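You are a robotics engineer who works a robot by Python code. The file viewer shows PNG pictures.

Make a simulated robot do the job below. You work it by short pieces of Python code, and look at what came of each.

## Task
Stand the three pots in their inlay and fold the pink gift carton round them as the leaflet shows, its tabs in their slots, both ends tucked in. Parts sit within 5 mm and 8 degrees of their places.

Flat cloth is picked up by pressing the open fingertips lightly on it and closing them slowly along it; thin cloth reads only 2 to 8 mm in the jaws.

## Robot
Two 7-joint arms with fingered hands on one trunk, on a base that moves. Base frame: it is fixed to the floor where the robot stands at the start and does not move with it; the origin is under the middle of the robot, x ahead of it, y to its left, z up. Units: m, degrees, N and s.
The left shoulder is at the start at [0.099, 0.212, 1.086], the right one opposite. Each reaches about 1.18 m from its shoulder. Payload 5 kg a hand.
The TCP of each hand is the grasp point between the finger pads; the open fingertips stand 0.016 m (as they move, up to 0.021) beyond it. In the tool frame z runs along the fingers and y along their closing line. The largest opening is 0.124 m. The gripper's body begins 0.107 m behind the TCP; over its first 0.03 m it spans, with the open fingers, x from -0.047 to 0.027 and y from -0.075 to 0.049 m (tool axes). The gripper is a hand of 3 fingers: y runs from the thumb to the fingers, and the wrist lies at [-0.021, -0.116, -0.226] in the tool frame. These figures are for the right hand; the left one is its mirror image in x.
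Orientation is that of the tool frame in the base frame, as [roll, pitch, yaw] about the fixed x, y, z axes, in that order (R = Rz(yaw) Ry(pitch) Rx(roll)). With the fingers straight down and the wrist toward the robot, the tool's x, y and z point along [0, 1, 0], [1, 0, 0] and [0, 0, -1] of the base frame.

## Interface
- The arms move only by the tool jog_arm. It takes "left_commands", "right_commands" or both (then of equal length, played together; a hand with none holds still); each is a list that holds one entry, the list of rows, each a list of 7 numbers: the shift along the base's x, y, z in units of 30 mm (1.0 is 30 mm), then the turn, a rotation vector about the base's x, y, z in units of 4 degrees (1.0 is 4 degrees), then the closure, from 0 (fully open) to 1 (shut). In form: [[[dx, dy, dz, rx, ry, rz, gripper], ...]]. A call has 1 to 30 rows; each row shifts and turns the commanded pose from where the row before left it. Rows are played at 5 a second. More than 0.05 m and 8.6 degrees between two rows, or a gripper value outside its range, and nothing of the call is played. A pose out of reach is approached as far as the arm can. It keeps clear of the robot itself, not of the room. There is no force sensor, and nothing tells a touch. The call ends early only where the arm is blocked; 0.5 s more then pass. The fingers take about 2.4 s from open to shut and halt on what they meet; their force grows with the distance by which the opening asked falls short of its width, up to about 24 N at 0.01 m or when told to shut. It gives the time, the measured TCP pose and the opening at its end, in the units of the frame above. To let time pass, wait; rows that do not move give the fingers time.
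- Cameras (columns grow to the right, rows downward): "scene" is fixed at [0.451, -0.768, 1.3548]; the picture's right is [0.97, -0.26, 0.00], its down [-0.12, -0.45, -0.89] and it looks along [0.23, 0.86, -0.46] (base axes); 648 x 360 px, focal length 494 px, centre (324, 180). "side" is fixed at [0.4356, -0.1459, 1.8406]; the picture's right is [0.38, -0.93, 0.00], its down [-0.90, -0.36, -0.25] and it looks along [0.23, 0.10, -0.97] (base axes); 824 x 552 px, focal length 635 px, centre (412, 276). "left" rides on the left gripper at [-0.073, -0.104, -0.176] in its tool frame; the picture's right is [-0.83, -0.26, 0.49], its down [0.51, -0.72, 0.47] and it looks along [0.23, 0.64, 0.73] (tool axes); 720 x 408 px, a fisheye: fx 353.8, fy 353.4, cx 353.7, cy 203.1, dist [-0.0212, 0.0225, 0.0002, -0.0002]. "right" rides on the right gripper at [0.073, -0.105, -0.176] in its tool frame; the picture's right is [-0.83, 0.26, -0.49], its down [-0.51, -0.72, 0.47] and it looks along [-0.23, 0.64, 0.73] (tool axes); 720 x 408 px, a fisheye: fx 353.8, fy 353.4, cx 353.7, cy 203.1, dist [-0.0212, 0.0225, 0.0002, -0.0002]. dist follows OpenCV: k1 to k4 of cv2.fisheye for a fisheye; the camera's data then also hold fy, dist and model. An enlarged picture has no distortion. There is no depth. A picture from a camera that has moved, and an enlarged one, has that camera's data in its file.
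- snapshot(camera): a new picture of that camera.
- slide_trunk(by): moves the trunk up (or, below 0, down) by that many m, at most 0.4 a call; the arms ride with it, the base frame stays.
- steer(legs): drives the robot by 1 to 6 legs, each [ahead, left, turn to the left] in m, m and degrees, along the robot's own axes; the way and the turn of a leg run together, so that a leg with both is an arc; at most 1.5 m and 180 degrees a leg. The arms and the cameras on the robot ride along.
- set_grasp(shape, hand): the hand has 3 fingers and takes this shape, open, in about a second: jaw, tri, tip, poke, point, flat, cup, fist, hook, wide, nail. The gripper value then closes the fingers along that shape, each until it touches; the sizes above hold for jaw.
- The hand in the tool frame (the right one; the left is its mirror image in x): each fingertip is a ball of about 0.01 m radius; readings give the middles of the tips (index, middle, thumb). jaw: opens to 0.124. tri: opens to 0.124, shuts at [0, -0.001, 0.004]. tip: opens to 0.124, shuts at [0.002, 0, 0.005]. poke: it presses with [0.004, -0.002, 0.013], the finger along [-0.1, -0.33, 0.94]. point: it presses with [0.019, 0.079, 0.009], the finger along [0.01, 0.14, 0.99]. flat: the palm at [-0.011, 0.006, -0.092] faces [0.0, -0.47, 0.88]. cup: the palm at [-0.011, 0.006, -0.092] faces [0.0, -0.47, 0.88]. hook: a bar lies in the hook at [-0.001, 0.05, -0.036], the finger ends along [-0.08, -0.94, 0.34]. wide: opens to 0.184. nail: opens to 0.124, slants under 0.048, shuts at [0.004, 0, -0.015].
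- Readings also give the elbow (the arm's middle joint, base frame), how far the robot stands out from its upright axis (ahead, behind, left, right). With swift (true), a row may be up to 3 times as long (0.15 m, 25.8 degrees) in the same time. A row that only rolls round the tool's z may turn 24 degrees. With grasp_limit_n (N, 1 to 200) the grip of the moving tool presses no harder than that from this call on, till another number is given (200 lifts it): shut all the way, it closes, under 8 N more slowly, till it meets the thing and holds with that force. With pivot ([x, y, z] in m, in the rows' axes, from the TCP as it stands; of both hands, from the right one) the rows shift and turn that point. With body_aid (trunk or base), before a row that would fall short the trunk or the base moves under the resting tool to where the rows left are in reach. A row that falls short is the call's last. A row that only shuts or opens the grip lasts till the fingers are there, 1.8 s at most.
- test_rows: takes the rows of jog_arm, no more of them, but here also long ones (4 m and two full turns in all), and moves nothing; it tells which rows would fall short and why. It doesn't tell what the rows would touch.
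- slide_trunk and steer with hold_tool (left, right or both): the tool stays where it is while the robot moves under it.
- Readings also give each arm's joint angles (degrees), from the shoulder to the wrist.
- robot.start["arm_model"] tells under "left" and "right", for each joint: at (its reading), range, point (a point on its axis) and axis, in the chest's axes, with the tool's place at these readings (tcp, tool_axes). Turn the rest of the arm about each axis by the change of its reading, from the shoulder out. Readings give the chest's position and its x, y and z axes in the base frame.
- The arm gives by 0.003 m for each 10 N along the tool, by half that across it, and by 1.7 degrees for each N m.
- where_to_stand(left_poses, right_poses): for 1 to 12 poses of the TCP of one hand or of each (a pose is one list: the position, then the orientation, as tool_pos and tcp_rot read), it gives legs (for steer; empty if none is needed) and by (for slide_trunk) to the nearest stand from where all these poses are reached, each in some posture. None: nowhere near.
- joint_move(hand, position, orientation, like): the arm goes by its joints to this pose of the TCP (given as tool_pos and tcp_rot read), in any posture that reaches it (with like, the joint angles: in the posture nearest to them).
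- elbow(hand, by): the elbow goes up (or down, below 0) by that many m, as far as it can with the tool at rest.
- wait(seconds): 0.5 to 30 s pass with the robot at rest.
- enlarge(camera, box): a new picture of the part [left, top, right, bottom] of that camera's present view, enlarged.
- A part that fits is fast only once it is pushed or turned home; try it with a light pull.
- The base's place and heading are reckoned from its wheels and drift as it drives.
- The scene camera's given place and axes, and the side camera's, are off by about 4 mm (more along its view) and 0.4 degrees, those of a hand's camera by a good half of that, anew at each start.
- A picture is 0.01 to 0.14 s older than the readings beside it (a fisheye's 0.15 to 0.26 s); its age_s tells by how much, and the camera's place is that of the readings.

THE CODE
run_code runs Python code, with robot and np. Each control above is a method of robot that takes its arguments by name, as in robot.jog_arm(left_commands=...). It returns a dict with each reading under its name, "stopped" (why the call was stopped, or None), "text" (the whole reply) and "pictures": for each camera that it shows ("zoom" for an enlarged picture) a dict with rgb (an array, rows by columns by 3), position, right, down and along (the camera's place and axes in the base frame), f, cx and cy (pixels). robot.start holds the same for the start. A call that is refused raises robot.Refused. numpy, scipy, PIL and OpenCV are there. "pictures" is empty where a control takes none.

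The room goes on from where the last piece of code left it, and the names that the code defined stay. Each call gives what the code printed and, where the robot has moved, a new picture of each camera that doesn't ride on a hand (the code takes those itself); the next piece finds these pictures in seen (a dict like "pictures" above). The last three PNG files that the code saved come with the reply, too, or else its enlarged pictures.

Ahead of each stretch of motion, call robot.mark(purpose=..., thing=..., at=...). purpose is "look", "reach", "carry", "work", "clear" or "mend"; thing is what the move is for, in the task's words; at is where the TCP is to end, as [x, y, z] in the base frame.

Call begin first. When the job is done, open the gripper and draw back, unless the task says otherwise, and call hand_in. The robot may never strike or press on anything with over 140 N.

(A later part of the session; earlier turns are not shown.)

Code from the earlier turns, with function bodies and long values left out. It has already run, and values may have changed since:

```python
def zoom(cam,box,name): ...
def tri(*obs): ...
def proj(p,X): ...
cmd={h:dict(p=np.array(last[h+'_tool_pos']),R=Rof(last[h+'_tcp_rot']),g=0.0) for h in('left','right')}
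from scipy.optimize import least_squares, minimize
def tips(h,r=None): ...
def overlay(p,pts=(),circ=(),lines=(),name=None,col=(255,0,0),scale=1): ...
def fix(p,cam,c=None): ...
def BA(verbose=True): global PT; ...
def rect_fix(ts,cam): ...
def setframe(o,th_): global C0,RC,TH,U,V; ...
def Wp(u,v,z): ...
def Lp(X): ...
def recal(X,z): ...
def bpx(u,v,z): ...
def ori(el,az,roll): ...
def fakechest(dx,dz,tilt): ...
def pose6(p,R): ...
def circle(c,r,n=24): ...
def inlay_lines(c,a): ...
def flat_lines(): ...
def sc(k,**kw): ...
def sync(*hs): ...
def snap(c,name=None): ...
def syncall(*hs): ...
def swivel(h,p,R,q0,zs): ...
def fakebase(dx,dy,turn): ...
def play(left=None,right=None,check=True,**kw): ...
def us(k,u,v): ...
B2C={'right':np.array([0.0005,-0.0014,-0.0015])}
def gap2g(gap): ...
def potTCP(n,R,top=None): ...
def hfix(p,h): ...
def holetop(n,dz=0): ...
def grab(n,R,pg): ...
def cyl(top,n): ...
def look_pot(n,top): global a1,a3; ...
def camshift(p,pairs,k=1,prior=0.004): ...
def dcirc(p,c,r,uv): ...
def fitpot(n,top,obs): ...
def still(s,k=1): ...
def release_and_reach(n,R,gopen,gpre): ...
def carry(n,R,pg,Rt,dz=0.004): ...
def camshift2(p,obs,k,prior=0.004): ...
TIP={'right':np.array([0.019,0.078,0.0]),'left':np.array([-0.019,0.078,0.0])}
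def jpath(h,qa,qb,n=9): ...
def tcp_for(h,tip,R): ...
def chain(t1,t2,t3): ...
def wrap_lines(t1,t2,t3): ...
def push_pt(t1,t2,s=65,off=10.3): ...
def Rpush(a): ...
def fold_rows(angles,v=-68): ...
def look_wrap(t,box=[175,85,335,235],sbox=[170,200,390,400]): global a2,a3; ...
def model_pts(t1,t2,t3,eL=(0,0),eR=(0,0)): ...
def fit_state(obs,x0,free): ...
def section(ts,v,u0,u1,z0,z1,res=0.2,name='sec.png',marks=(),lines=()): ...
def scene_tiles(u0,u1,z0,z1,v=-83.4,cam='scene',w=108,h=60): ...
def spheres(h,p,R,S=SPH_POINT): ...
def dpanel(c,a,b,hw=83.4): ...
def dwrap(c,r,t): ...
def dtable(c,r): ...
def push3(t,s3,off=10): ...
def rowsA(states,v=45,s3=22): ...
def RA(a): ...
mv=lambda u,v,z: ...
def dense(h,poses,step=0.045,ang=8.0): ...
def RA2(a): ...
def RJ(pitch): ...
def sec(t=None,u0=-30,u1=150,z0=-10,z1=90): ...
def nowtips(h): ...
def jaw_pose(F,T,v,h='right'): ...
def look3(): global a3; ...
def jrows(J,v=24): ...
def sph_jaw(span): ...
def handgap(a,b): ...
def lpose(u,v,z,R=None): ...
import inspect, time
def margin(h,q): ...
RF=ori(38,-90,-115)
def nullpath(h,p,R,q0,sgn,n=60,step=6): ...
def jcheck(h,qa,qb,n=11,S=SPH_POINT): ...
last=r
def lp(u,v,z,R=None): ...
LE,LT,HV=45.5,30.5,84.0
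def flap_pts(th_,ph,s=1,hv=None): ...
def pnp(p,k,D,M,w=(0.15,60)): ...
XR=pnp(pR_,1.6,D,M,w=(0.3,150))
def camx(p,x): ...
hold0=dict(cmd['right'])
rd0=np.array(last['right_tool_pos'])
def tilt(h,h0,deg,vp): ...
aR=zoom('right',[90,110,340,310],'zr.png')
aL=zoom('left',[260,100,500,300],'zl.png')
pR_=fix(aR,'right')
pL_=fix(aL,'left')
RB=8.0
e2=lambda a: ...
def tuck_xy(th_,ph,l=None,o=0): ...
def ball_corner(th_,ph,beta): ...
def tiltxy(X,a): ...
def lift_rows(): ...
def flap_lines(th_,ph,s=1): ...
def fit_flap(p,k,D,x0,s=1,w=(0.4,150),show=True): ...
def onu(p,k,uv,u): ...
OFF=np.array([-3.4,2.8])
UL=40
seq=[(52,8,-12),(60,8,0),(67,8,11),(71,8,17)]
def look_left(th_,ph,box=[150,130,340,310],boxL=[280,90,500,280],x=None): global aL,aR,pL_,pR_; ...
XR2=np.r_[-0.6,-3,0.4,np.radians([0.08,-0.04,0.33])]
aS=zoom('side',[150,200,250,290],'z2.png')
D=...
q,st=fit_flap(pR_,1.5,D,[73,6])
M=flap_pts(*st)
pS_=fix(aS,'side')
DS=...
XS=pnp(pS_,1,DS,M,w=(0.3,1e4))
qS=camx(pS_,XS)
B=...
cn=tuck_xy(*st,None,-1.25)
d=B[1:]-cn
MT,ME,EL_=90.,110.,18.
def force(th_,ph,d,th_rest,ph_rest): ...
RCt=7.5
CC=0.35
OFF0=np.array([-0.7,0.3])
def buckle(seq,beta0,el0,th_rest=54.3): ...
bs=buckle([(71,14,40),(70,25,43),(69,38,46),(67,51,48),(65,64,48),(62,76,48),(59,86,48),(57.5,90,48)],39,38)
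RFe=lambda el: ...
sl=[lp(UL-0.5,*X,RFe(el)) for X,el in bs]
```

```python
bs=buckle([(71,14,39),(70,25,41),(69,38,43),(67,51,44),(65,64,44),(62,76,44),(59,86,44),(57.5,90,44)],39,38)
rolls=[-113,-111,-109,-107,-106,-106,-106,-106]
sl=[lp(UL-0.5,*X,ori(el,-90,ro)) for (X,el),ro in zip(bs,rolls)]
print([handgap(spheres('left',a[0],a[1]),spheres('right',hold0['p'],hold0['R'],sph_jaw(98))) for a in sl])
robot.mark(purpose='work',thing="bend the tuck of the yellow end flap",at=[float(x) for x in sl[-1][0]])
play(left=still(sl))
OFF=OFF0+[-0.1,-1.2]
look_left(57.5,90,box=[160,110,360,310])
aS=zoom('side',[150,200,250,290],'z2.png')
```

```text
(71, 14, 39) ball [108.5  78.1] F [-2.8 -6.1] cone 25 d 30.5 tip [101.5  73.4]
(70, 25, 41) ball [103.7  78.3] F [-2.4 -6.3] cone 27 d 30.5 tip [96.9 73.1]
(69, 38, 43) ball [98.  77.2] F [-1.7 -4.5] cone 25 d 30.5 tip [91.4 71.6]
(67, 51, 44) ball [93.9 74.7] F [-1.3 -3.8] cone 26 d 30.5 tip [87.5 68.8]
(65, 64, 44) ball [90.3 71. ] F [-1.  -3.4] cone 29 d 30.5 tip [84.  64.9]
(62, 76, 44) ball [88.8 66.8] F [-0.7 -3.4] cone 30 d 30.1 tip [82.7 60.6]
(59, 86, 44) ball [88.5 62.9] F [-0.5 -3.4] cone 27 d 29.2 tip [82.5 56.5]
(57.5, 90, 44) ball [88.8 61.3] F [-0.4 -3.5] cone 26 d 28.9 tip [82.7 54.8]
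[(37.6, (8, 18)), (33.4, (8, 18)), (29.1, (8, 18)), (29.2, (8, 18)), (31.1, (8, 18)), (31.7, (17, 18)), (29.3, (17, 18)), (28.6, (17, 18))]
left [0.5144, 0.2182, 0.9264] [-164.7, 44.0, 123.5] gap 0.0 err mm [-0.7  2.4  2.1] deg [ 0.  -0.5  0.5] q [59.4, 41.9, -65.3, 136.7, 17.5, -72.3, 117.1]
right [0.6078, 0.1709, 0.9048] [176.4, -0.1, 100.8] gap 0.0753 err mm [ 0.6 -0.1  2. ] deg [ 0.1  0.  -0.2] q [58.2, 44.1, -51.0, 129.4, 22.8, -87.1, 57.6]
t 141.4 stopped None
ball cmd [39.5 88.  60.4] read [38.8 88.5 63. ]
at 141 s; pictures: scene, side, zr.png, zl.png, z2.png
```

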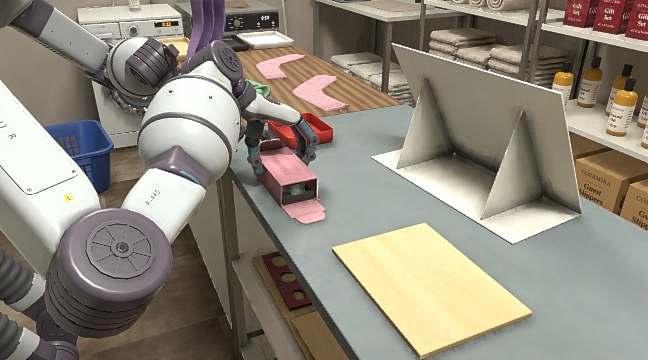

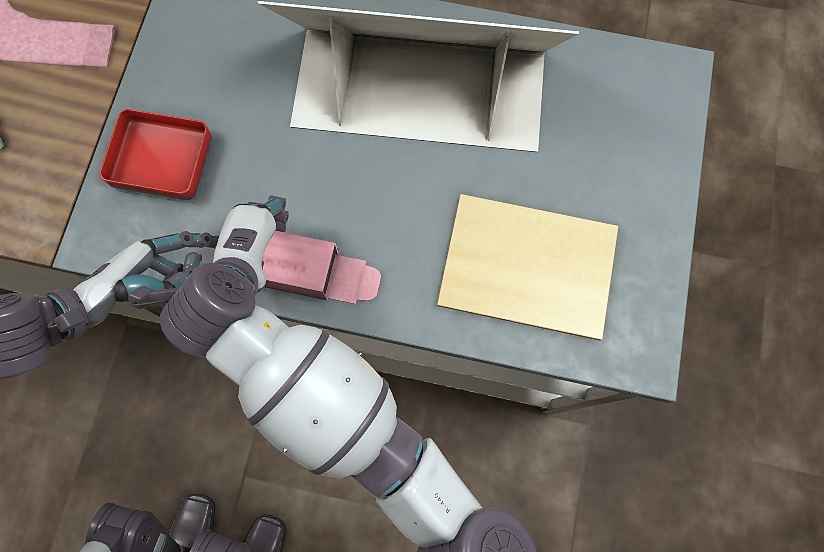

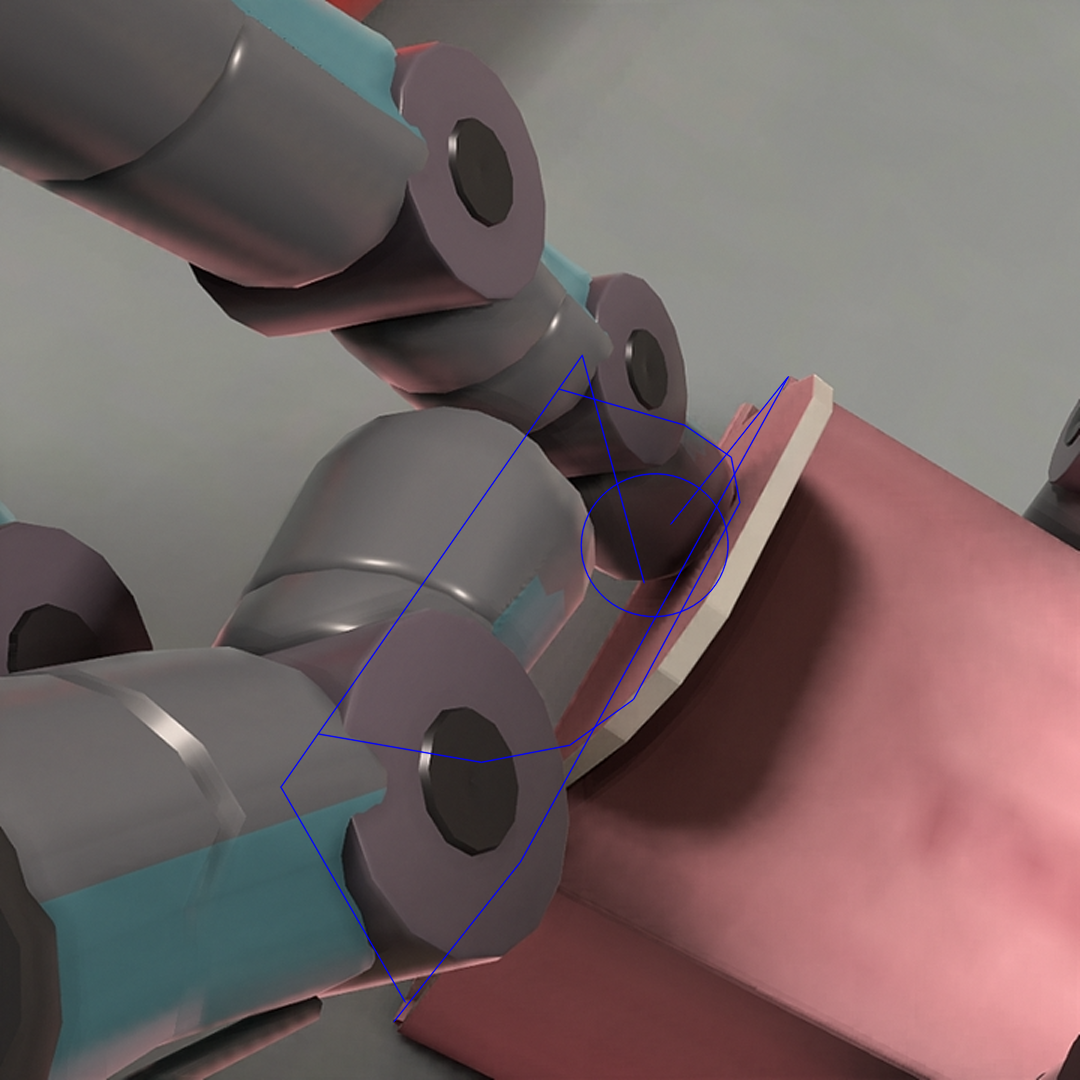

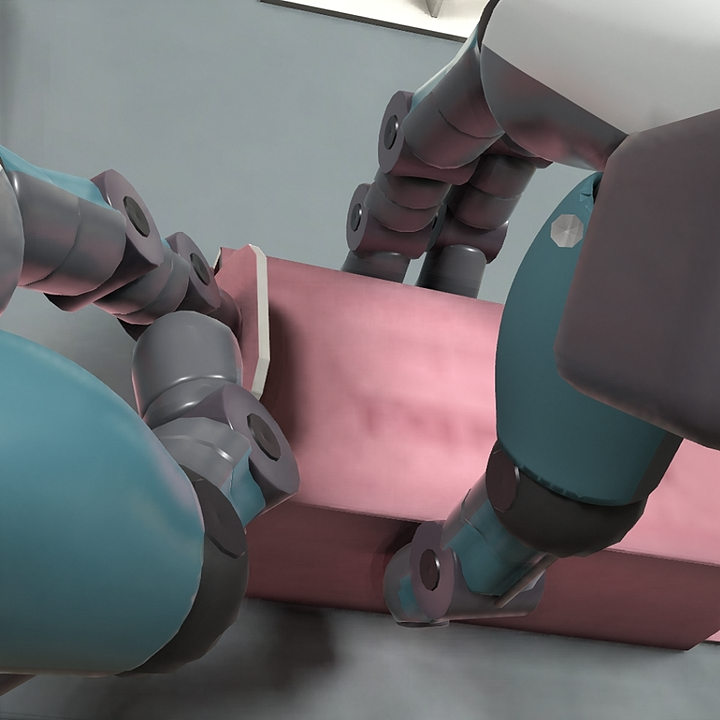

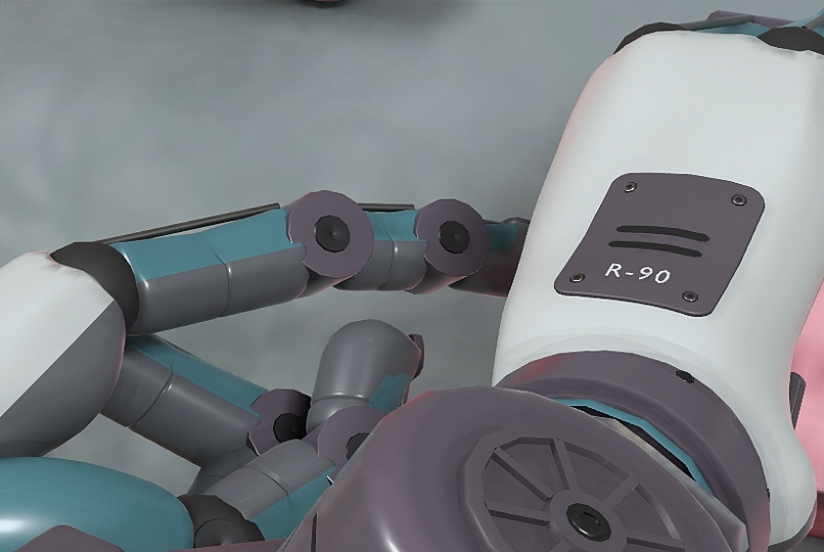

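```python
D=dict(c1=(397,1022),ff=(746,407),t2o=(815,375),t2=(832,388),t3o=(812,403),t3=(833,404),t4o=(659,667),t4=(680,685),t5o=(606,727),t5=(622,743))
q,st=fit_flap(pR_,1.5,D,[85,25],w=(2,600))
pS_=fix(aS,'side'); qS=camx(pS_,XS)
X,e=tri((q,*us(1.5,646,369)),(qS,453,238)); print('dip',Lp(X).round(1),e)
# ball relative to the disc, in the tool frame, from the last measurement
DIP2B=RF.inv().apply(Wp(39.5,111.3,77.5)-Wp(40.3,121.2,98.0)); print(DIP2B*1000)
B=Lp(X+cmd['left']['R'].apply(DIP2B)); print('ball',B.round(1))
P=tuck_xy(*st,0); d=B[1:]-P; print('d',d@e2(sum(st)),'off',d@e2(sum(st)-90)-1.25)
d=np.array([84,50.4])-P; print('fulcrum d',d@e2(sum(st)),'off',d@e2(sum(st)+90)-1.25)
overlay(q,lines=flap_lines(*st),circ=[(Wp(*B),RB/1000)],name='zr.png',scale=1.5,col=(0,0,255))
print(last['left_fingertips'])
im=sec(u0=-30,u1=130)
```

```text
cam [24.5 -0.5 -4.2] [-0.09  4.68  0.08] theta,phi [83.3 14.5] tip [85.2 75.4] crease [89.3 45.2] res {'c1': 31.0, 'ff': 1.7, 't2o': 8.2, 't2': 7.1, 't3o': 11.8, 't3': 16.8, 't4o': 13.1, 't4': 15.3, 't5o': 0.5, 't5': 5.5}
dip [37.3 98.9 88.7] [2.2, 2.2]
[ 9.4548  3.5261 20.4224]
ball [38.1 91.2 67.3]
d 21.662684637899883 off 3.5448932250479688
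fulcrum d 5.890268041532144 off 3.3399115337712377
[[-0.0193, 0.0794, -0.0003], [0.0137, -0.0087, -0.069], [-0.0233, 0.0374, -0.0334]]
at 141 s; pictures: zr.png, sec.png
```

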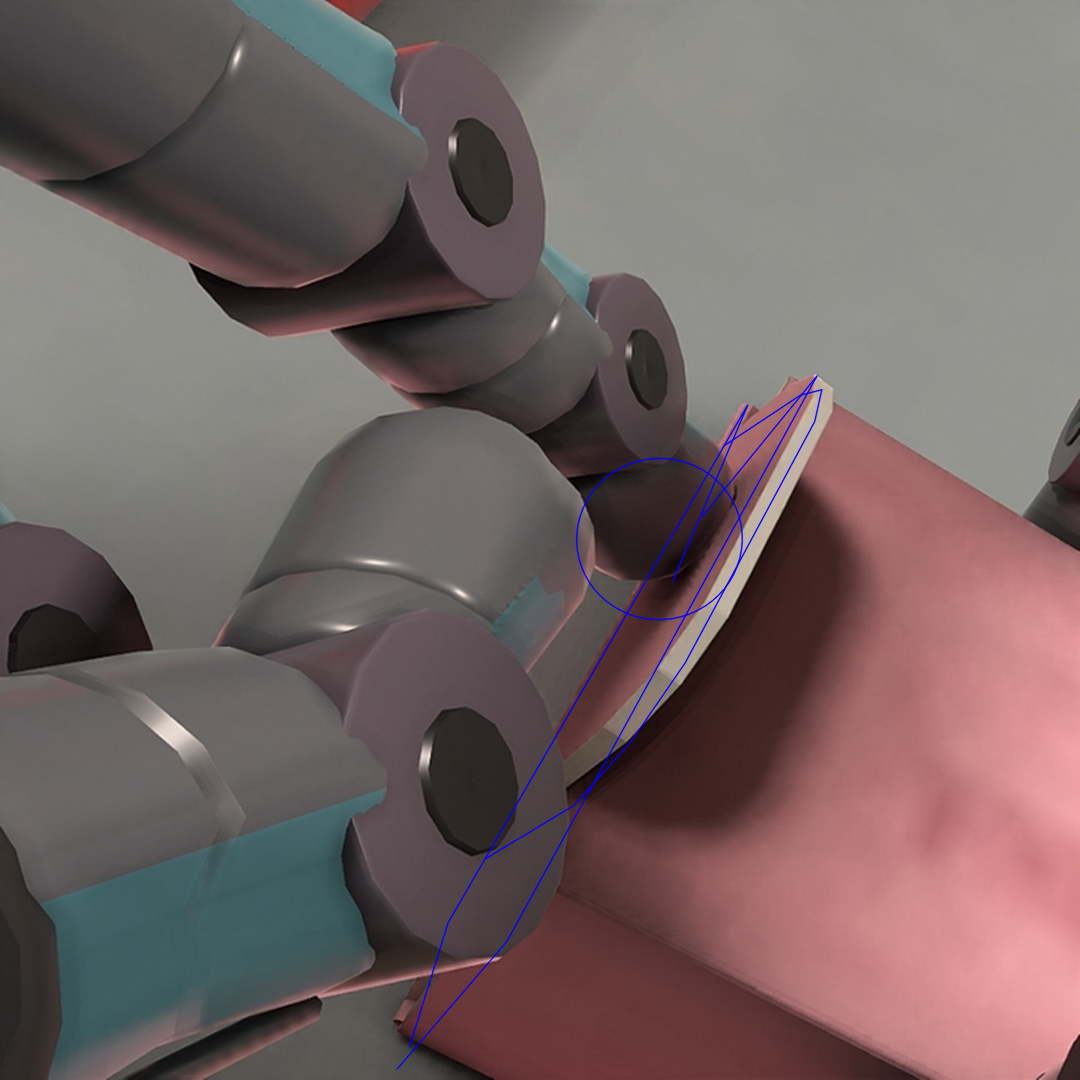

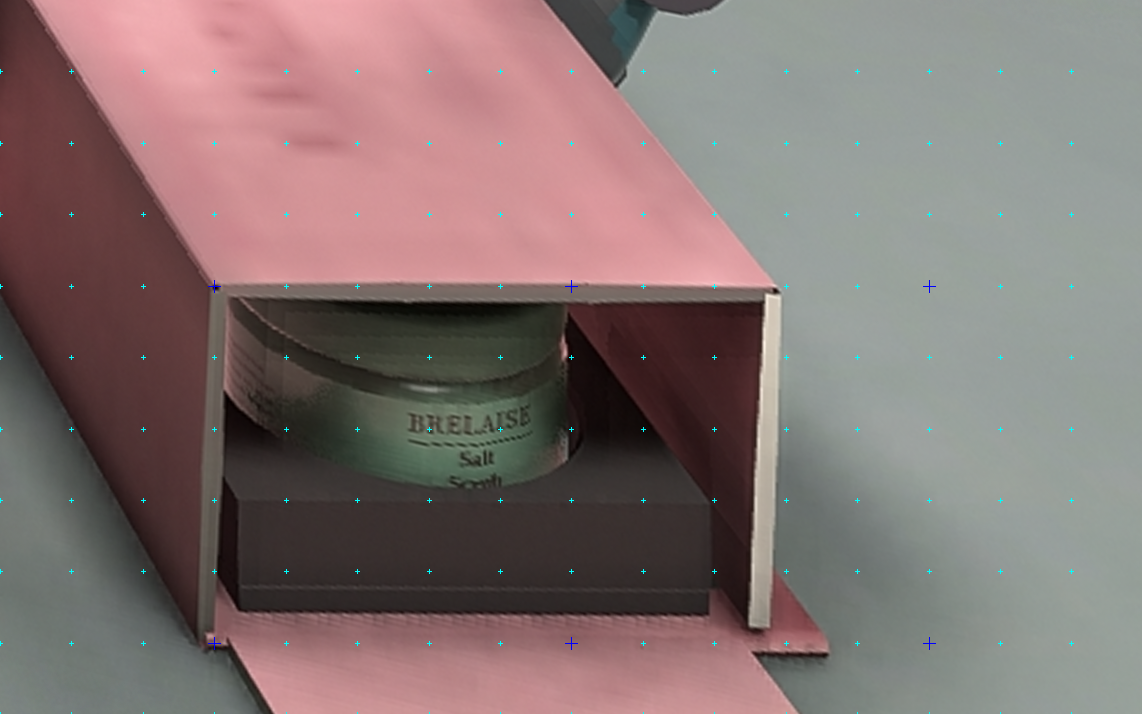

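```python
XR2=np.r_[-1.7,-4.5,0.1,np.radians([0.51,-0.19,0.51])]
def rcam(a):
    p=camx(fix(a,'right'),XR); p['position']=p['position']+rd0-np.array(last['right_tool_pos'])+cmd['right']['p']-hold0['p']; return camx(p,XR2)
def fit2(q,k,D,x0,s=1):
    f=lambda x:np.concatenate([proj(q,Wp(*flap_pts(*x,s)[n_]))[0]-us(k,*uv) for n_,uv in D.items()])
    r=least_squares(f,x0,loss='soft_l1'); x=r.x
    print('theta,phi',x.round(1),'tip',tuck_xy(*x).round(1),'crease',tuck_xy(*x,0).round(1),'res',dict(zip(D,np.linalg.norm(r.fun.reshape(-1,2),axis=1).round(1).tolist()))); return x
def report(st,B):
    P=tuck_xy(*st,0); d=B[1:]-P; print('ball',B.round(1),'d',round(d@e2(sum(st)),1),'off',round(d@e2(sum(st)-90)-1.25,1))
    d=np.array([84,50.4])-P; print('fulcrum d',round(d@e2(sum(st)),1),'off',round(d@e2(sum(st)+90)-1.25,1))
q=rcam(aR)
st=fit2(q,1.5,dict(c1=(397,1022),C3=(789,376),ff=(746,407),t4o=(659,667),t4=(680,685),t5o=(606,727),t5=(622,743)),[85,25])
X,e=tri((q,*us(1.5,646,369)),(qS,453,238)); print('dip',Lp(X).round(1),e)
B=Lp(X+cmd['left']['R'].apply(DIP2B)); report(st,B)
overlay(q,lines=flap_lines(*st),circ=[(Wp(*B),RB/1000)],name='zr.png',scale=1.5,col=(0,0,255))
a=zoom('right',[250,160,340,260],'z2.png')
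```

```text
theta,phi [65.4 74.5] tip [79.6 61. ] crease [102.9  41.4] res {'c1': 1.3, 'C3': 0.1, 'ff': 84.2, 't4o': 9.9, 't4': 0.3, 't5o': 5.8, 't5': 6.3}
dip [37.1 98.9 84.7] [0.5, 0.5]
ball [37.9 91.2 63.3] d 23.1 off 8.0
fulcrum d 20.3 off 4.0
at 141 s; pictures: zr.png, z2.png
```

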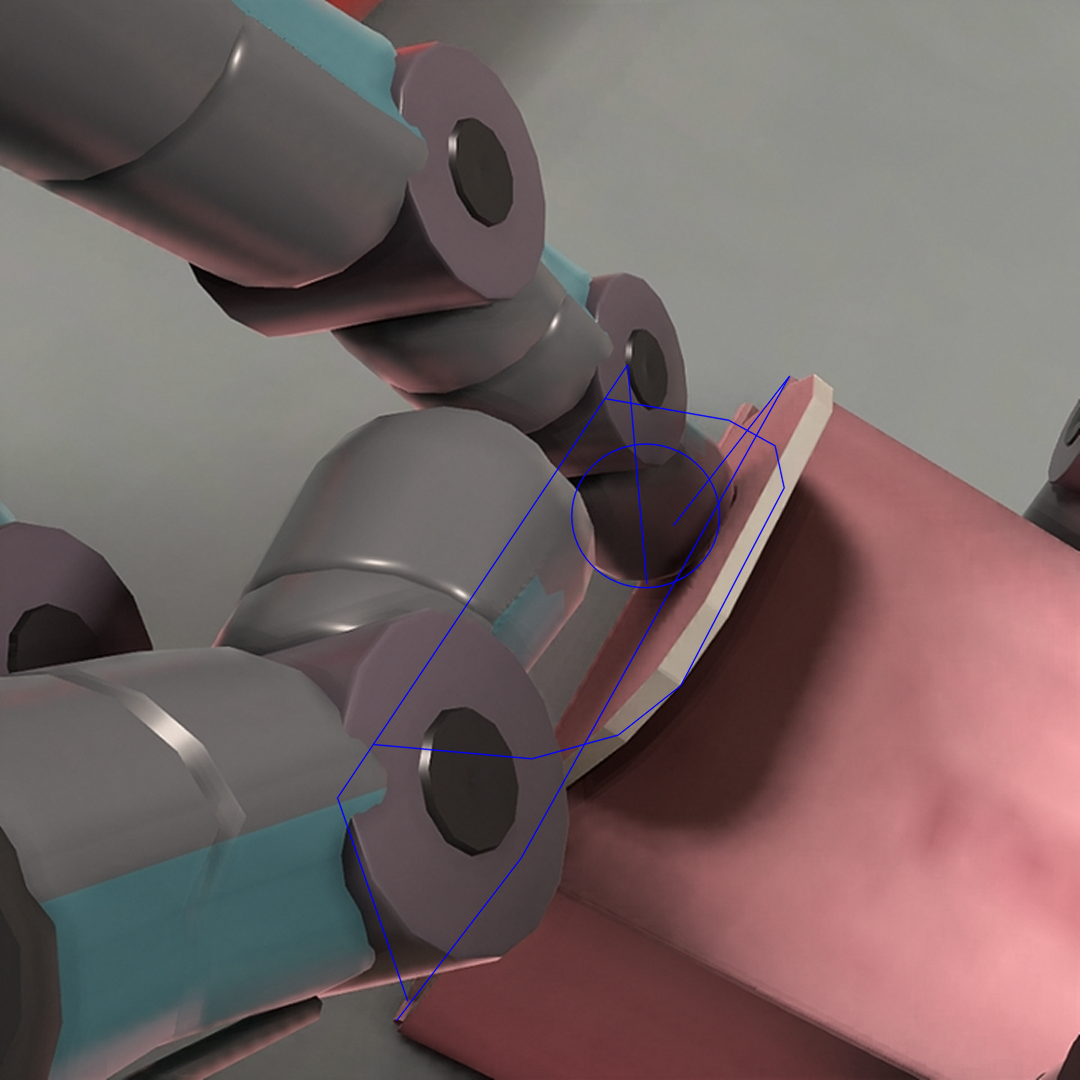

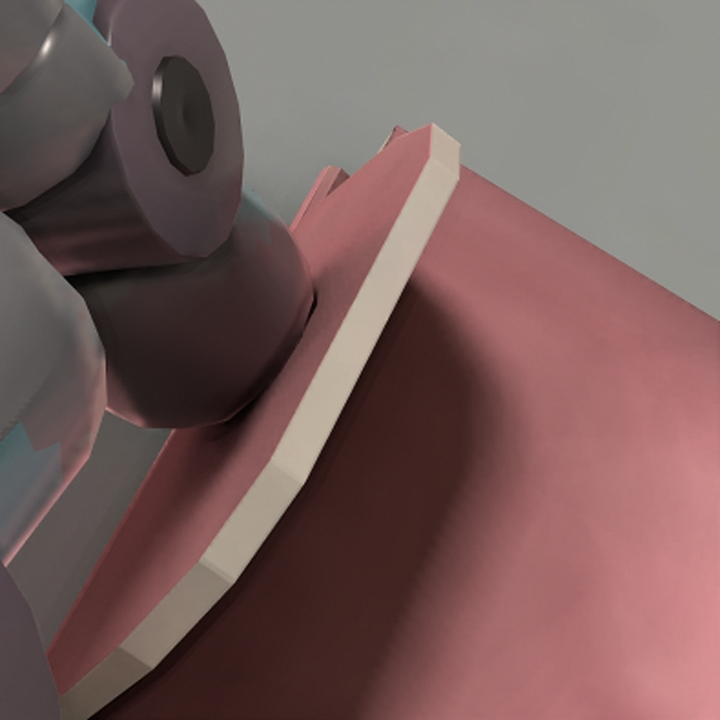

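```python
q2=rcam(a)
st=fit2(q2,1,dict(C3=(396,127),ff=(336,171),t2o=(432,124),t2=(460,145),t3o=(430,156),t3=(458,180),t4o=(273,460),t4=(303,484),t5o=(200,560),t5=(234,584),t6o=(120,648),t6=(155,668)),[85,25])
report(st,B)
overlay(q2,lines=flap_lines(*st),circ=[(Wp(*B),RB/1000)],name='z2.png',scale=1.3,col=(0,0,255))
```

```text
theta,phi [88.  11.1] tip [80.8 75.6] crease [85.6 45.5] res {'C3': 2.9, 'ff': 13.0, 't2o': 4.1, 't2': 1.3, 't3o': 6.3, 't3': 2.5, 't4o': 0.6, 't4': 3.8, 't5o': 2.9, 't5': 3.8, 't6o': 6.9, 't6': 10.1}
ball [37.9 91.2 63.3] d 16.7 off 7.1
fulcrum d 5.1 off -0.5
at 141 s; pictures: z2.png
```

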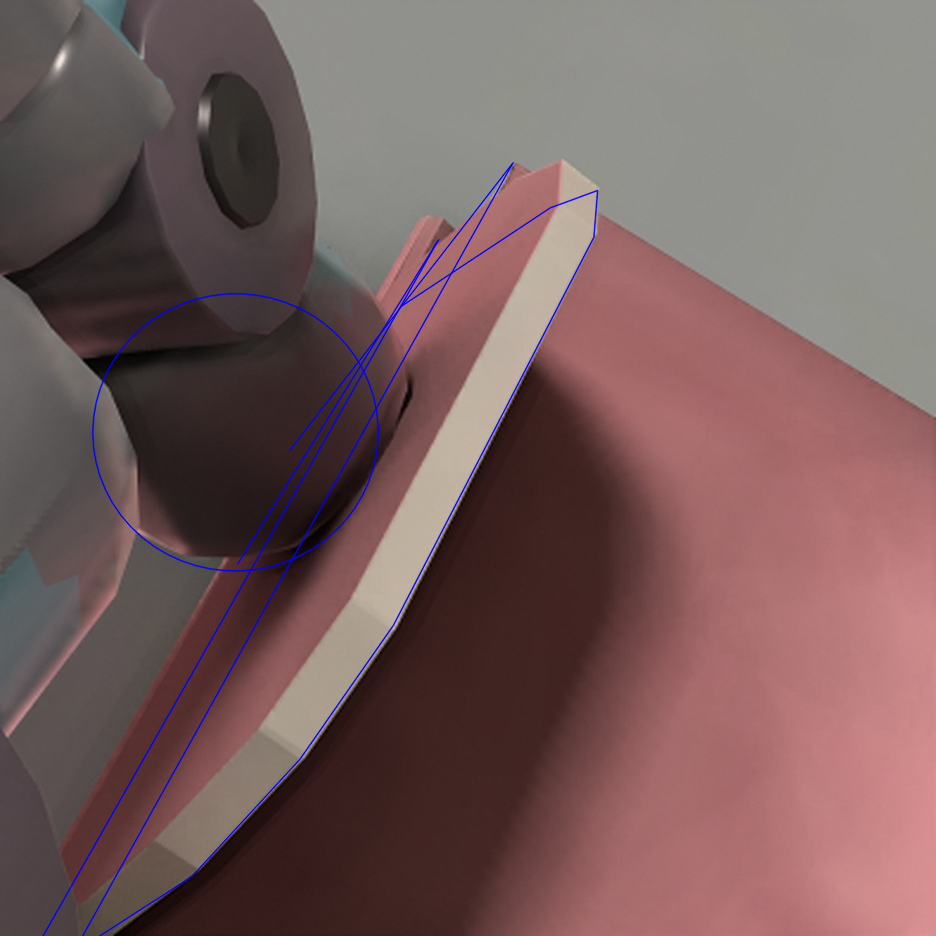

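```python
import math
def simrun(wps,S,P,n_per_mm=14,it=14):
    "S: th,ph,thr,phr,bx,bz (true), wps: [(x,z,el)] commanded ball; returns the states at the waypoints"
    th,ph,thr,phr=[math.radians(x) for x in S[:4]]; bx,bz=S[4:6]
    mu,muc,c,ox,oz,Mt,Me=P['mu'],P['muc'],P['c'],P['ox'],P['oz'],P['Mt'],P['Me']; E=math.radians(18); K=9.; eta=0.035; rb=P.get('rb',8.0)
    fr={}; out=[]; prev=wps[0]; dth=dph=dbx=dbz=0; Fmax=0
    for w in wps[1:]:
        n=max(8,int(math.hypot(w[0]-prev[0],w[1]-prev[1])*n_per_mm)); N=n*it; dw=math.radians(w[2]-prev[2])/N
        for i in range(N+150):
            t=min(1,(i+1)/N); cx=prev[0]+(w[0]-prev[0])*t+ox; cz=prev[1]+(w[1]-prev[1])*t+oz; om=dw if i<N else 0
            ca,sa,cb,sb=math.cos(th),math.sin(th),math.cos(th+ph),math.sin(th+ph); px,pz=84+45.5*ca,45.5*sa; L=29.6; tx,tz=px+L*cb,pz+L*sb
            if th-thr>E: thr=th-E
            elif th-thr<-E: thr=th+E
            if ph-phr>E: phr=ph-E
            elif ph-phr<-E: phr=ph+E
            Qa=-Me*(th-thr)/E; Qb=-Mt*(ph-phr)/E; fx=(cx-bx)/c; fz=(cz-bz)/c; cs=[]
            s=min(L,max(0,(bx-px)*cb+(bz-pz)*sb)); cs.append(('bt',2,px+s*cb,pz+s*sb,bx,bz,rb+1.25,1,mu)); sball=(bx-px)*cb+(bz-pz)*sb
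            if s<=0:
                s=min(45.5,max(0,(bx-84)*ca+bz*sa)); cs[0]=('bt',1,84+s*ca,s*sa,bx,bz,rb+1.25,1,mu)
            s=min(L,max(0,(82.9-px)*cb+(49.15-pz)*sb)); cs.append(('ft',2,px+s*cb,pz+s*sb,82.9,49.15,2.6,0,muc))
            if tx<82.9: cs.append(('tt',2,tx,tz,tx,49.15,2.5,0,muc))
            cs.append(('tp',2,tx,tz,min(tx,70.),min(tz-1e-3,P.get('pot',39.05)-1.25),2.5,0,0.4))
            cs.append(('bo',0,min(bx,82.9),49.15,bx,bz,rb+1.3,1,mu)); act=''
            for key,link,ax,az,qx,qz,rr,isb,m in cs:
                dx,dz=ax-qx,az-qz; D=math.hypot(dx,dz)
                if D>=rr: fr[key]=0; continue
                nx,nz=dx/D,dz/D; Fn=K*(rr-D); X,Zc=ax-1.25*nx,az-1.25*nz; act+=key+' '
                ux=uz=0
                if link>=1: ux,uz=-Zc*dth,(X-84)*dth
                if link==2: ux+=-(Zc-pz)*dph; uz+=(X-px)*dph
                if isb: ux-=dbx-(Zc-bz)*om; uz-=dbz+(X-bx)*om
                ft=fr.get(key,0)-K*(-nz*ux+nx*uz); ft=max(-m*Fn,min(m*Fn,ft)); fr[key]=ft
                Gx,Gz=Fn*nx-ft*nz,Fn*nz+ft*nx
                if link>=1: Qa+=(X-84)*Gz-Zc*Gx
                if link==2: Qb+=(X-px)*Gz-(Zc-pz)*Gx
                if isb: fx-=Gx; fz-=Gz
            m11=45.5**2+(tx-84)**2+tz**2; m12=(tx-84)*(tx-px)+tz*(tz-pz); m22=L*L; det=m11*m22-m12*m12
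            dth=eta*(m22*Qa-m12*Qb)/det; dph=eta*(m11*Qb-m12*Qa)/det; dbx,dbz=eta*fx,eta*fz
            th+=dth; ph+=dph; bx+=dbx; bz+=dbz
        F=math.hypot(cx-bx,cz-bz)/c; gam=math.degrees(math.atan2(bz-tz,bx-tx)-(th+ph))+90 if sball>L else 0
        out.append(dict(th=math.degrees(th),ph=math.degrees(ph),thr=math.degrees(thr),phr=math.degrees(phr),bx=bx,bz=bz,d=sball,gam=gam,F=F,tx=px+30.5*cb,tz=pz+30.5*sb,act=act)); prev=w
    return out
def show(out,wps=None):
    for i,o in enumerate(out): print(wps[i+1] if wps else '',' '.join(f"{k}={v:.1f}" if k!='act' else v for k,v in o.items()))
P0=dict(mu=0.65,muc=0.5,c=0.75,ox=0.3,oz=-0.2,Mt=90,Me=110)
w=[(110.1,77.9,38)]+[(round(X[0],1),round(X[1],1),el) for X,el in bs]
t0=time.time()
for m in(0.65,1.0):
    show(simrun(w,[72.3,5.5,54.3,0,111.4,77.7],dict(P0,mu=m)),w); print(time.time()-t0)
```

```text
(np.float64(106.8), np.float64(76.3), 39) th=72.2 ph=10.5 thr=54.3 phr=0.0 bx=108.7 bz=78.1 d=35.9 gam=44.8 F=3.4 tx=101.8 tz=73.6 bt 
(np.float64(102.2), np.float64(76.4), 41) th=75.2 ph=11.5 thr=57.2 phr=0.0 bx=104.2 bz=79.1 d=35.5 gam=42.6 F=4.5 tx=97.4 tz=74.4 bt 
(np.float64(96.7), np.float64(76.0), 43) th=78.8 ph=12.8 thr=60.8 phr=0.0 bx=98.6 bz=79.9 d=35.1 gam=39.2 F=5.9 tx=92.0 tz=75.1 bt 
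(np.float64(92.7), np.float64(73.7), 44) th=85.4 ph=9.4 thr=67.4 phr=0.0 bx=94.3 bz=74.5 d=28.5 gam=0.0 F=2.2 tx=85.1 tz=75.7 bt 
(np.float64(89.3), np.float64(70.1), 44) th=87.5 ph=10.8 thr=69.6 phr=0.0 bx=91.2 bz=71.3 d=24.8 gam=0.0 F=2.9 tx=81.5 tz=75.6 bt ft 
(np.float64(87.9), np.float64(65.9), 44) th=87.5 ph=13.3 thr=69.6 phr=0.0 bx=90.7 bz=68.1 d=21.3 gam=0.0 F=4.5 tx=80.3 tz=75.4 bt ft 
(np.float64(87.7), np.float64(62.0), 44) th=87.6 ph=13.3 thr=69.6 phr=0.0 bx=91.1 bz=64.7 d=18.0 gam=0.0 F=5.7 tx=80.1 tz=75.4 bt ft 
(np.float64(88.0), np.float64(60.4), 44) th=87.7 ph=12.5 thr=69.7 phr=0.0 bx=91.5 bz=63.2 d=16.5 gam=0.0 F=5.8 tx=80.4 tz=75.5 bt ft 
0.082672119140625
(np.float64(106.8), np.float64(76.3), 39) th=72.2 ph=10.5 thr=54.3 phr=0.0 bx=108.7 bz=78.1 d=35.9 gam=44.8 F=3.4 tx=101.8 tz=73.6 bt 
(np.float64(102.2), np.float64(76.4), 41) th=75.2 ph=11.5 thr=57.2 phr=0.0 bx=104.2 bz=79.1 d=35.5 gam=42.6 F=4.5 tx=97.4 tz=74.4 bt 
(np.float64(96.7), np.float64(76.0), 43) th=78.8 ph=12.8 thr=60.8 phr=0.0 bx=98.6 bz=79.9 d=35.1 gam=39.2 F=5.9 tx=92.0 tz=75.1 bt 
(np.float64(92.7), np.float64(73.7), 44) th=80.2 ph=16.7 thr=62.2 phr=0.0 bx=94.5 bz=79.8 d=34.3 gam=33.8 F=8.6 tx=88.0 tz=75.1 bt 
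(np.float64(89.3), np.float64(70.1), 44) th=68.9 ph=54.7 thr=62.2 phr=36.7 bx=90.1 bz=73.5 d=31.5 gam=12.6 F=4.8 tx=83.5 tz=67.9 bt 
(np.float64(87.9), np.float64(65.9), 44) th=65.1 ph=69.5 thr=62.2 phr=51.5 bx=88.4 bz=68.9 d=30.1 gam=3.2 F=4.3 tx=81.8 tz=63.0 bt 
(np.float64(87.7), np.float64(62.0), 44) th=61.8 ph=80.5 thr=62.2 phr=62.5 bx=87.9 bz=64.9 d=29.1 gam=0.0 F=4.2 tx=81.4 tz=58.7 bt 
(np.float64(88.0), np.float64(60.4), 44) th=60.3 ph=84.6 thr=62.2 phr=66.6 bx=88.1 bz=63.3 d=28.7 gam=0.0 F=4.2 tx=81.6 tz=57.0 bt 
0.1569232940673828
at 141 s; pictures: none, as the robot has not moved
```

```python
import shutil; print(shutil.which('gcc'),shutil.which('cc'))
try:
    import numba; print('numba')
except Exception as e: print(e)
rng=np.random.default_rng(1)
def sampleP(k=1.0): 
    m=rng.uniform(70,115)
    return dict(mu=rng.uniform(0.45,0.9),muc=rng.uniform(0.3,0.8),c=rng.uniform(0.5,0.95),ox=0.3+k*rng.uniform(-1.5,1.5),oz=-0.2+k*rng.uniform(-1.5,1.5),Mt=m,Me=m*rng.uniform(1.0,1.35))
w0=[(110.1,77.9,38)]+[(round(float(X[0]),1),round(float(X[1]),1),el) for X,el in bs]
PS=[]
for i in range(260):
    P=sampleP(); o=simrun(w0,[72.3,5.5,54.3,0,111.4,77.7],P,n_per_mm=10)[-1]
    if o['th']>85 and abs(o['bx']-91.2)<1.0 and abs(o['bz']-63.3)<1.2 and abs(o['ph']-11.5)<3: PS.append(P)
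print(len(PS)); 
for k in P0: v=[p[k] for p in PS]; print(k,np.round([min(v),np.mean(v),max(v)],2))
S0=[87.7,12.5,69.7,0,91.5,63.2]
w1=[(88,60.4,44),(87.5,70,40),(84.5,78,37),(80,80.5,36),(75,79.5,36),(71,75,36),(69.5,69.6,36),(76,62.8,36),(87.5,57.3,36),(94.5,52.8,36),(97.4,48,36)]
show(simrun(w1,S0,P0),w1)
```

```text
None None
No module named 'numba'
65
mu [0.45 0.62 0.84]
muc [0.3  0.53 0.8 ]
c [0.52 0.78 0.95]
ox [-1.1  -0.    1.41]
oz [-1.68 -0.39  0.57]
Mt [ 73.6   97.74 114.56]
Me [ 76.86 112.31 147.3 ]
(87.5, 70, 40) th=87.6 ph=12.9 thr=69.8 phr=0.0 bx=90.6 bz=68.6 d=21.9 gam=0.0 F=4.1 tx=80.3 tz=75.4 bt ft 
(84.5, 78, 37) th=87.4 ph=16.3 thr=69.8 phr=0.0 bx=87.5 bz=77.1 d=30.5 gam=5.5 F=3.7 tx=78.8 tz=75.1 bt ft 
(80, 80.5, 36) th=87.1 ph=19.0 thr=69.8 phr=1.2 bx=82.7 bz=81.4 d=35.6 gam=41.9 F=3.6 tx=77.8 tz=74.7 bt ft 
(75, 79.5, 36) th=86.4 ph=26.6 thr=69.8 phr=8.7 bx=77.4 bz=81.3 d=36.7 gam=53.3 F=3.9 tx=75.0 tz=73.5 bt ft 
(71, 75, 36) th=84.4 ph=41.8 thr=69.8 phr=23.8 bx=72.8 bz=77.7 d=35.4 gam=41.2 F=4.4 tx=70.4 tz=69.9 bt ft 
(69.5, 69.6, 36) th=81.4 ph=56.9 thr=69.8 phr=38.9 bx=70.5 bz=73.2 d=33.9 gam=30.0 F=5.1 tx=68.0 tz=65.3 bt ft 
(76, 62.8, 36) th=69.5 ph=81.4 thr=69.8 phr=63.4 bx=75.8 bz=65.7 d=32.4 gam=18.2 F=4.2 tx=73.3 tz=57.4 bt ft 
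(87.5, 57.3, 36) th=60.0 ph=91.8 thr=69.8 phr=76.7 bx=87.6 bz=59.8 d=26.5 gam=0.0 F=3.6 tx=79.9 tz=53.8 bt 
(94.5, 52.8, 36) th=62.5 ph=89.1 thr=69.8 phr=76.7 bx=94.6 bz=56.0 d=16.6 gam=0.0 F=4.6 tx=78.2 tz=54.9 bt 
(97.4, 48, 36) th=57.7 ph=94.3 thr=69.8 phr=76.7 bx=97.8 bz=53.7 d=16.4 gam=0.0 F=7.8 tx=81.4 tz=52.8 bt ft
at 141 s; pictures: none, as the robot has not moved
```

```python
def mc(w,S,PS_,n=24,keys=('th','ph','thr','phr','d','gam','F'),rows=None):
    O=[simrun(w,S,P,n_per_mm=9,it=12) for P in PS_[:n]]
    for i in rows or range(len(w)-1):
        print(w[i+1],' '.join(f"{k}={np.min([o[i][k] for o in O]):.0f}/{np.median([o[i][k] for o in O]):.0f}/{np.max([o[i][k] for o in O]):.0f}" for k in keys))
    return O
for w1 in ([(88,60.4,44),(87,71,40),(83.5,78.5,37),(78,80.5,36),(71,79,36),(66,73.5,36),(66.5,66.5,36),(74,60.5,36),(85.5,56,36),(93,51.5,36),(96,47,36)],
           [(88,60.4,44),(87,71,40),(83.5,78.5,37),(78,80.5,36),(70,79,36),(64,73.5,36),(63.5,66.5,36),(71,60,36),(83,55.5,36),(91,51,36),(94,46.5,36)]):
    O=mc(w1,S0,PS); print([round(o[-1]['phr']) for o in O]); print([round(o[-1]['thr']) for o in O])
```

```text
(87, 71, 40) th=87/88/88 ph=12/13/15 thr=70/70/70 phr=0/0/0 d=22/23/24 gam=0/0/0 F=3/4/5
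(83.5, 78.5, 37) th=87/87/88 ph=16/17/19 thr=70/70/70 phr=0/0/1 d=29/31/33 gam=0/8/25 F=3/4/5
(78, 80.5, 36) th=83/87/87 ph=4/20/26 thr=70/70/70 phr=0/3/8 d=35/36/38 gam=35/55/157 F=0/3/5
(71, 79, 36) th=72/79/87 ph=1/6/33 thr=70/70/70 phr=0/3/16 d=27/32/38 gam=0/152/179 F=0/0/4
(66, 73.5, 36) th=70/72/83 ph=0/4/50 thr=70/70/70 phr=0/3/32 d=18/22/37 gam=-181/0/57 F=0/0/5
(66.5, 66.5, 36) th=70/70/79 ph=0/3/68 thr=70/70/70 phr=0/3/50 d=11/14/36 gam=0/0/46 F=0/0/6
(74, 60.5, 36) th=66/70/70 ph=0/3/86 thr=70/70/70 phr=0/3/68 d=8/9/35 gam=0/0/39 F=0/0/7
(85.5, 56, 36) th=51/70/70 ph=0/3/100 thr=69/70/70 phr=0/3/82 d=9/10/35 gam=0/0/39 F=2/3/5
(93, 51.5, 36) th=40/69/70 ph=0/3/109 thr=58/70/70 phr=0/3/91 d=6/6/36 gam=0/0/42 F=0/0/5
(96, 47, 36) th=33/65/67 ph=0/4/116 thr=51/70/70 phr=0/3/98 d=2/3/35 gam=0/0/42 F=1/1/5
[11, 3, 1, 0, 10, 6, 6, 0, 2, 2, 11, 0, 2, 2, 0, 16, 5, 10, 95, 98, 3, 9, 4, 0]
[70, 70, 70, 70, 70, 70, 70, 70, 70, 70, 70, 70, 70, 70, 70, 70, 70, 70, 51, 51, 70, 70, 70, 70]
(87, 71, 40) th=87/88/88 ph=12/13/15 thr=70/70/70 phr=0/0/0 d=22/23/24 gam=0/0/0 F=3/4/5
(83.5, 78.5, 37) th=87/87/88 ph=16/17/19 thr=70/70/70 phr=0/0/1 d=29/31/33 gam=0/8/25 F=3/4/5
(78, 80.5, 36) th=83/87/87 ph=4/20/26 thr=70/70/70 phr=0/3/8 d=35/36/38 gam=35/55/157 F=0/3/5
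(70, 79, 36) th=72/77/86 ph=1/5/20 thr=70/70/70 phr=0/3/15 d=26/32/36 gam=0/154/180 F=0/0/0
(64, 73.5, 36) th=70/71/75 ph=0/4/16 thr=70/70/70 phr=0/3/15 d=17/21/29 gam=0/0/0 F=0/0/0
(63.5, 66.5, 36) th=70/70/72 ph=0/3/15 thr=70/70/70 phr=0/3/15 d=10/12/20 gam=0/0/0 F=0/0/0
(71, 60, 36) th=70/70/70 ph=0/3/15 thr=70/70/70 phr=0/3/15 d=6/8/14 gam=0/0/0 F=0/0/0
(83, 55.5, 36) th=70/70/70 ph=0/3/15 thr=70/70/70 phr=0/3/15 d=8/9/13 gam=0/0/0 F=3/4/6
(91, 51, 36) th=69/70/70 ph=0/3/15 thr=70/70/70 phr=0/3/15 d=5/6/8 gam=0/0/0 F=0/2/3
(94, 46.5, 36) th=65/67/68 ph=0/4/15 thr=70/70/70 phr=0/3/15 d=1/2/3 gam=0/0/0 F=0/1/1
[10, 2, 1, 0, 9, 5, 6, 0, 2, 2, 10, 0, 2, 2, 0, 15, 5, 9, 11, 15, 3, 8, 4, 0]
[70, 70, 70, 70, 70, 70, 70, 70, 70, 70, 70, 70, 70, 70, 70, 70, 70, 70, 70, 70, 70, 70, 70, 70]
at 141 s; pictures: none, as the robot has not moved
```

```python
def simv(W,S,P,steps=260,settle=60,trace=False):
    "W: (B,n,3) commanded ball paths; S: (B,6); P: dict of (B,) arrays"
    f32=np.float32; W=W.astype(f32); th,ph,thr,phr=[np.radians(S[:,i]).astype(f32) for i in range(4)]; bx,bz=S[:,4].astype(f32),S[:,5].astype(f32)
    mu,muc,c,ox,oz,Mt,Me=[P[k].astype(f32) for k in('mu','muc','c','ox','oz','Mt','Me')]; E=f32(math.radians(18)); K=f32(7.); eta=f32(0.06); L=f32(29.6); rb=8.1
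    pot=P.get('pot',np.full(len(W),39.05)).astype(f32)
    z=np.zeros_like(th); fr=[z,z,z,z]; dth=dph=dbx=dbz=z; out=[]; Fm=z
    for j in range(1,W.shape[1]):
        a=W[:,j-1]; d=W[:,j]-a; dw=np.radians(d[:,2])/steps
        for i in range(steps+settle):
            t=f32(min(1,(i+1)/steps)); cx=a[:,0]+d[:,0]*t+ox; cz=a[:,1]+d[:,1]*t+oz; om=dw if i<steps else z
            ca,sa,cb,sb=np.cos(th),np.sin(th),np.cos(th+ph),np.sin(th+ph); px,pz=84+45.5*ca,45.5*sa; tx,tz=px+L*cb,pz+L*sb
            thr=np.clip(thr,th-E,th+E); phr=np.clip(phr,ph-E,ph+E)
            Qa=-Me*(th-thr)/E; Qb=-Mt*(ph-phr)/E; fx=(cx-bx)/c; fz=(cz-bz)/c
            sball=(bx-px)*cb+(bz-pz)*sb; s=np.clip(sball,0,L); ont=sball>0; s1=np.clip((bx-84)*ca+bz*sa,0,45.5)
            s2=np.clip((82.9-px)*cb+(49.15-pz)*sb,0,L); ax2,az2=px+s2*cb,pz+s2*sb; qx2=np.full_like(z,82.9)
            tipc=(tx<82.9)&(np.abs(tz-49.15)<np.hypot(ax2-82.9,az2-49.15)); ax2=np.where(tipc,tx,ax2); az2=np.where(tipc,tz,az2); qx2=np.where(tipc,tx,qx2)
            cs=[(np.where(ont,px+s*cb,84+s1*ca),np.where(ont,pz+s*sb,s1*sa),bx,bz,rb+1.25,1,mu,1,ont),(ax2,az2,qx2,49.15,2.7,0,muc,1,1),
                (tx,tz,np.minimum(tx,70),np.minimum(tz-1e-3,pot-1.25),2.5,0,0.4,1,1),(np.minimum(bx,82.9),49.15,bx,bz,rb+1.3,1,mu,0,0)]
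            for k,(ax,az,qx,qz,rr,isb,m,l1,l2) in enumerate(cs):
                dx,dz=ax-qx,az-qz; D=np.hypot(dx,dz)+1e-6; nx,nz=dx/D,dz/D; Fn=K*np.maximum(rr-D,0); X,Zc=ax-1.25*nx,az-1.25*nz
                if l1: p2=dph*l2; ux=-Zc*dth-(Zc-pz)*p2; uz=(X-84)*dth+(X-px)*p2
                else: ux=uz=z
                if isb: ux=ux-(dbx-(Zc-bz)*om); uz=uz-(dbz+(X-bx)*om)
                lim=m*Fn; ft=np.clip(fr[k]-K*(nx*uz-nz*ux),-lim,lim); fr[k]=ft; Gx,Gz=Fn*nx-ft*nz,Fn*nz+ft*nx
                if l1: Qa=Qa+(X-84)*Gz-Zc*Gx; Qb=Qb+((X-px)*Gz-(Zc-pz)*Gx)*l2
                if isb: fx=fx-Gx; fz=fz-Gz
            m11=45.5**2+(tx-84)**2+tz**2; m12=(tx-84)*(tx-px)+tz*(tz-pz); m22=L*L; det=m11*m22-m12*m12
            dth=eta*(m22*Qa-m12*Qb)/det; dph=eta*(m11*Qb-m12*Qa)/det; dbx,dbz=eta*fx,eta*fz
            th=th+dth; ph=ph+dph; bx=bx+dbx; bz=bz+dbz
        out.append(np.stack([np.degrees(th),np.degrees(ph),np.degrees(thr),np.degrees(phr),bx,bz,sball,np.hypot(cx-bx,cz-bz)/c,px+30.5*cb,pz+30.5*sb],1))
    return np.stack(out,1)
def batch(Ws,S,PS_,**kw):
    Ws=np.array(Ws,float); n=len(PS_); P={k:np.tile([p[k] for p in PS_],len(Ws)) for k in PS_[0]}
    S=np.array(S,float); S=np.tile(S,(len(Ws)*n,1)) if S.ndim==1 else np.tile(S,(len(Ws),1))
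    o=simv(np.repeat(Ws,n,0),S,P,**kw); return o.reshape(len(Ws),n,*o.shape[1:])
def showv(w,o):
    for i in range(o.shape[1]): print(np.round(w[i+1],1),' '.join(f"{k}={np.percentile(o[:,i,j],3):.0f}/{np.median(o[:,i,j]):.0f}/{np.percentile(o[:,i,j],97):.0f}" for j,k in enumerate(['th','ph','thr','phr','bx','bz','d','F','tx','tz'])))
w1=[(88,60.4,44),(87.5,70,40),(84.5,77,37),(80,79,36),(75,78,36),(71,74,36),(69.5,69,36),(75,63,36),(82,59,36)]
t0=time.time(); o=batch([w1],S0,PS,steps=400); print(time.time()-t0); showv(w1,o[0])
t0=time.time(); o=batch([w1]*40,S0,PS[:25],steps=400); print(time.time()-t0)
import os; print(os.cpu_count())
```

```text
1.0114672183990479
[87.5 70.  40. ] th=88/88/88 ph=11/13/14 thr=70/70/70 phr=0/0/0 bx=90/91/91 bz=67/68/70 d=20/22/23 F=3/4/5 tx=80/80/81 tz=75/75/76
[84.5 77.  37. ] th=87/87/88 ph=15/16/18 thr=70/70/70 phr=0/0/0 bx=87/88/88 bz=74/76/77 d=27/29/30 F=3/4/5 tx=78/79/79 tz=75/75/75
[80 79 36] th=87/87/87 ph=19/22/25 thr=70/70/70 phr=1/4/7 bx=82/83/84 bz=77/79/81 d=30/33/36 F=3/4/6 tx=75/76/78 tz=74/74/75
[75 78 36] th=86/86/87 ph=12/31/34 thr=70/70/70 phr=7/13/16 bx=75/78/80 bz=77/79/81 d=31/34/37 F=0/5/6 tx=71/73/83 tz=72/73/76
[71 74 36] th=74/86/87 ph=8/41/45 thr=70/70/70 phr=7/23/27 bx=70/74/76 bz=74/76/78 d=27/32/35 F=0/5/7 tx=68/69/100 tz=69/70/74
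[69.5 69.  36. ] th=71/84/86 ph=7/51/57 thr=70/70/70 phr=7/33/39 bx=69/72/74 bz=69/73/74 d=20/31/34 F=0/6/8 tx=65/67/105 tz=65/67/73
[75 63 36] th=70/79/85 ph=7/62/75 thr=70/70/70 phr=7/44/57 bx=74/76/77 bz=63/68/70 d=14/27/32 F=0/6/10 tx=66/68/106 tz=60/64/73
[82 59 36] th=67/79/85 ph=7/60/85 thr=70/70/70 phr=7/44/67 bx=81/83/84 bz=59/63/65 d=12/19/27 F=0/6/9 tx=68/69/107 tz=56/64/72
1.620746374130249
2
at 141 s; pictures: none, as the robot has not moved
```

```python
def cem(w,S,PS_,costf,gens=14,pop=60,sig=2.0,fixed=1,elr=(28,46),sel=3.0,seed=0,steps=380,verbose=True):
    g_=np.random.default_rng(seed); m=np.array(w,float); sd=np.zeros_like(m); sd[fixed:,:2]=sig; sd[fixed:,2]=sel; best=(1e9,m)
    for it in range(gens):
        Ws=m+sd*g_.standard_normal((pop,)+m.shape); Ws[0]=m; Ws[1]=best[1]; Ws[:,fixed:,2]=np.clip(Ws[:,fixed:,2],*elr)
        o=batch(Ws,S,PS_,steps=steps,settle=40); c=np.nan_to_num(costf(o,Ws),nan=1e6); i=np.argsort(c)[:max(5,pop//7)]
        if c[i[0]]<best[0]: best=(c[i[0]],Ws[i[0]].copy())
        sd=0.6*sd+0.4*np.sqrt(((Ws[i]-m)**2).mean(0)); m=Ws[i].mean(0)
    if verbose: print('cost',round(float(best[0]),2))
    return best[1]
def costA(o,Ws):
    e=np.abs(o[:,:,-1,3]-89)+0.5*np.abs(o[:,:,-1,2]-51)+0.5*np.maximum(o[...,7].max(2)-7,0)
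    return np.sqrt((e**2).mean(1))+0.02*np.linalg.norm(np.diff(Ws[:,:,:2],axis=1),axis=2).sum(1)+0.02*np.abs(np.diff(Ws[:,:,2],axis=1)).sum(1)
wA=[(88,60.4,44),(86,74,32),(80,80,30),(73,78,34),(69.5,69.6,42),(76,62,45),(87,56.5,45),(94,52,45),(97,47,45)]
t0=time.time(); wA=cem(wA,S0,PS[:24],costA); showv(wA,batch([wA],S0,PS,steps=500)[0]); print(time.time()-t0)
```

```text
cost 21.39
[82.6 70.2 31.8] th=87/88/88 ph=16/19/22 thr=70/70/70 phr=0/1/4 bx=86/88/89 bz=67/68/70 d=20/21/23 F=6/7/9 tx=76/77/78 tz=74/75/75
[75.3 78.7 28.8] th=86/86/87 ph=25/29/33 thr=70/70/70 phr=10/12/15 bx=76/78/80 bz=78/80/82 d=32/35/38 F=3/4/6 tx=72/74/76 tz=72/73/74
[76.2 73.8 32.7] th=81/84/86 ph=28/38/46 thr=70/70/70 phr=10/20/28 bx=75/77/78 bz=76/77/81 d=31/34/37 F=4/6/8 tx=71/72/77 tz=69/71/73
[73.  68.2 40.2] th=74/78/84 ph=50/62/67 thr=70/70/70 phr=32/44/49 bx=72/73/74 bz=70/72/73 d=29/33/37 F=3/5/7 tx=67/70/75 tz=62/64/67
[70.8 58.9 44.5] th=70/76/82 ph=65/76/83 thr=70/70/70 phr=47/58/65 bx=69/70/72 bz=60/66/67 d=26/31/36 F=3/9/12 tx=63/68/73 tz=57/58/61
[85.  54.3 43.2] th=53/65/81 ph=60/88/97 thr=70/70/70 phr=47/70/79 bx=82/85/86 bz=58/60/61 d=13/26/36 F=6/8/10 tx=67/78/85 tz=51/54/64
[91.2 49.2 39.3] th=44/57/75 ph=74/96/108 thr=62/70/70 phr=58/78/90 bx=89/91/92 bz=52/56/57 d=7/23/36 F=4/9/13 tx=70/81/92 tz=46/52/60
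[97.9 43.7 44.5] th=31/50/71 ph=87/114/121 thr=49/68/70 phr=70/96/103 bx=96/97/100 bz=46/48/53 d=4/19/37 F=4/6/15 tx=76/84/99 tz=39/43/56
28.82550573348999
at 141 s; pictures: none, as the robot has not moved
```

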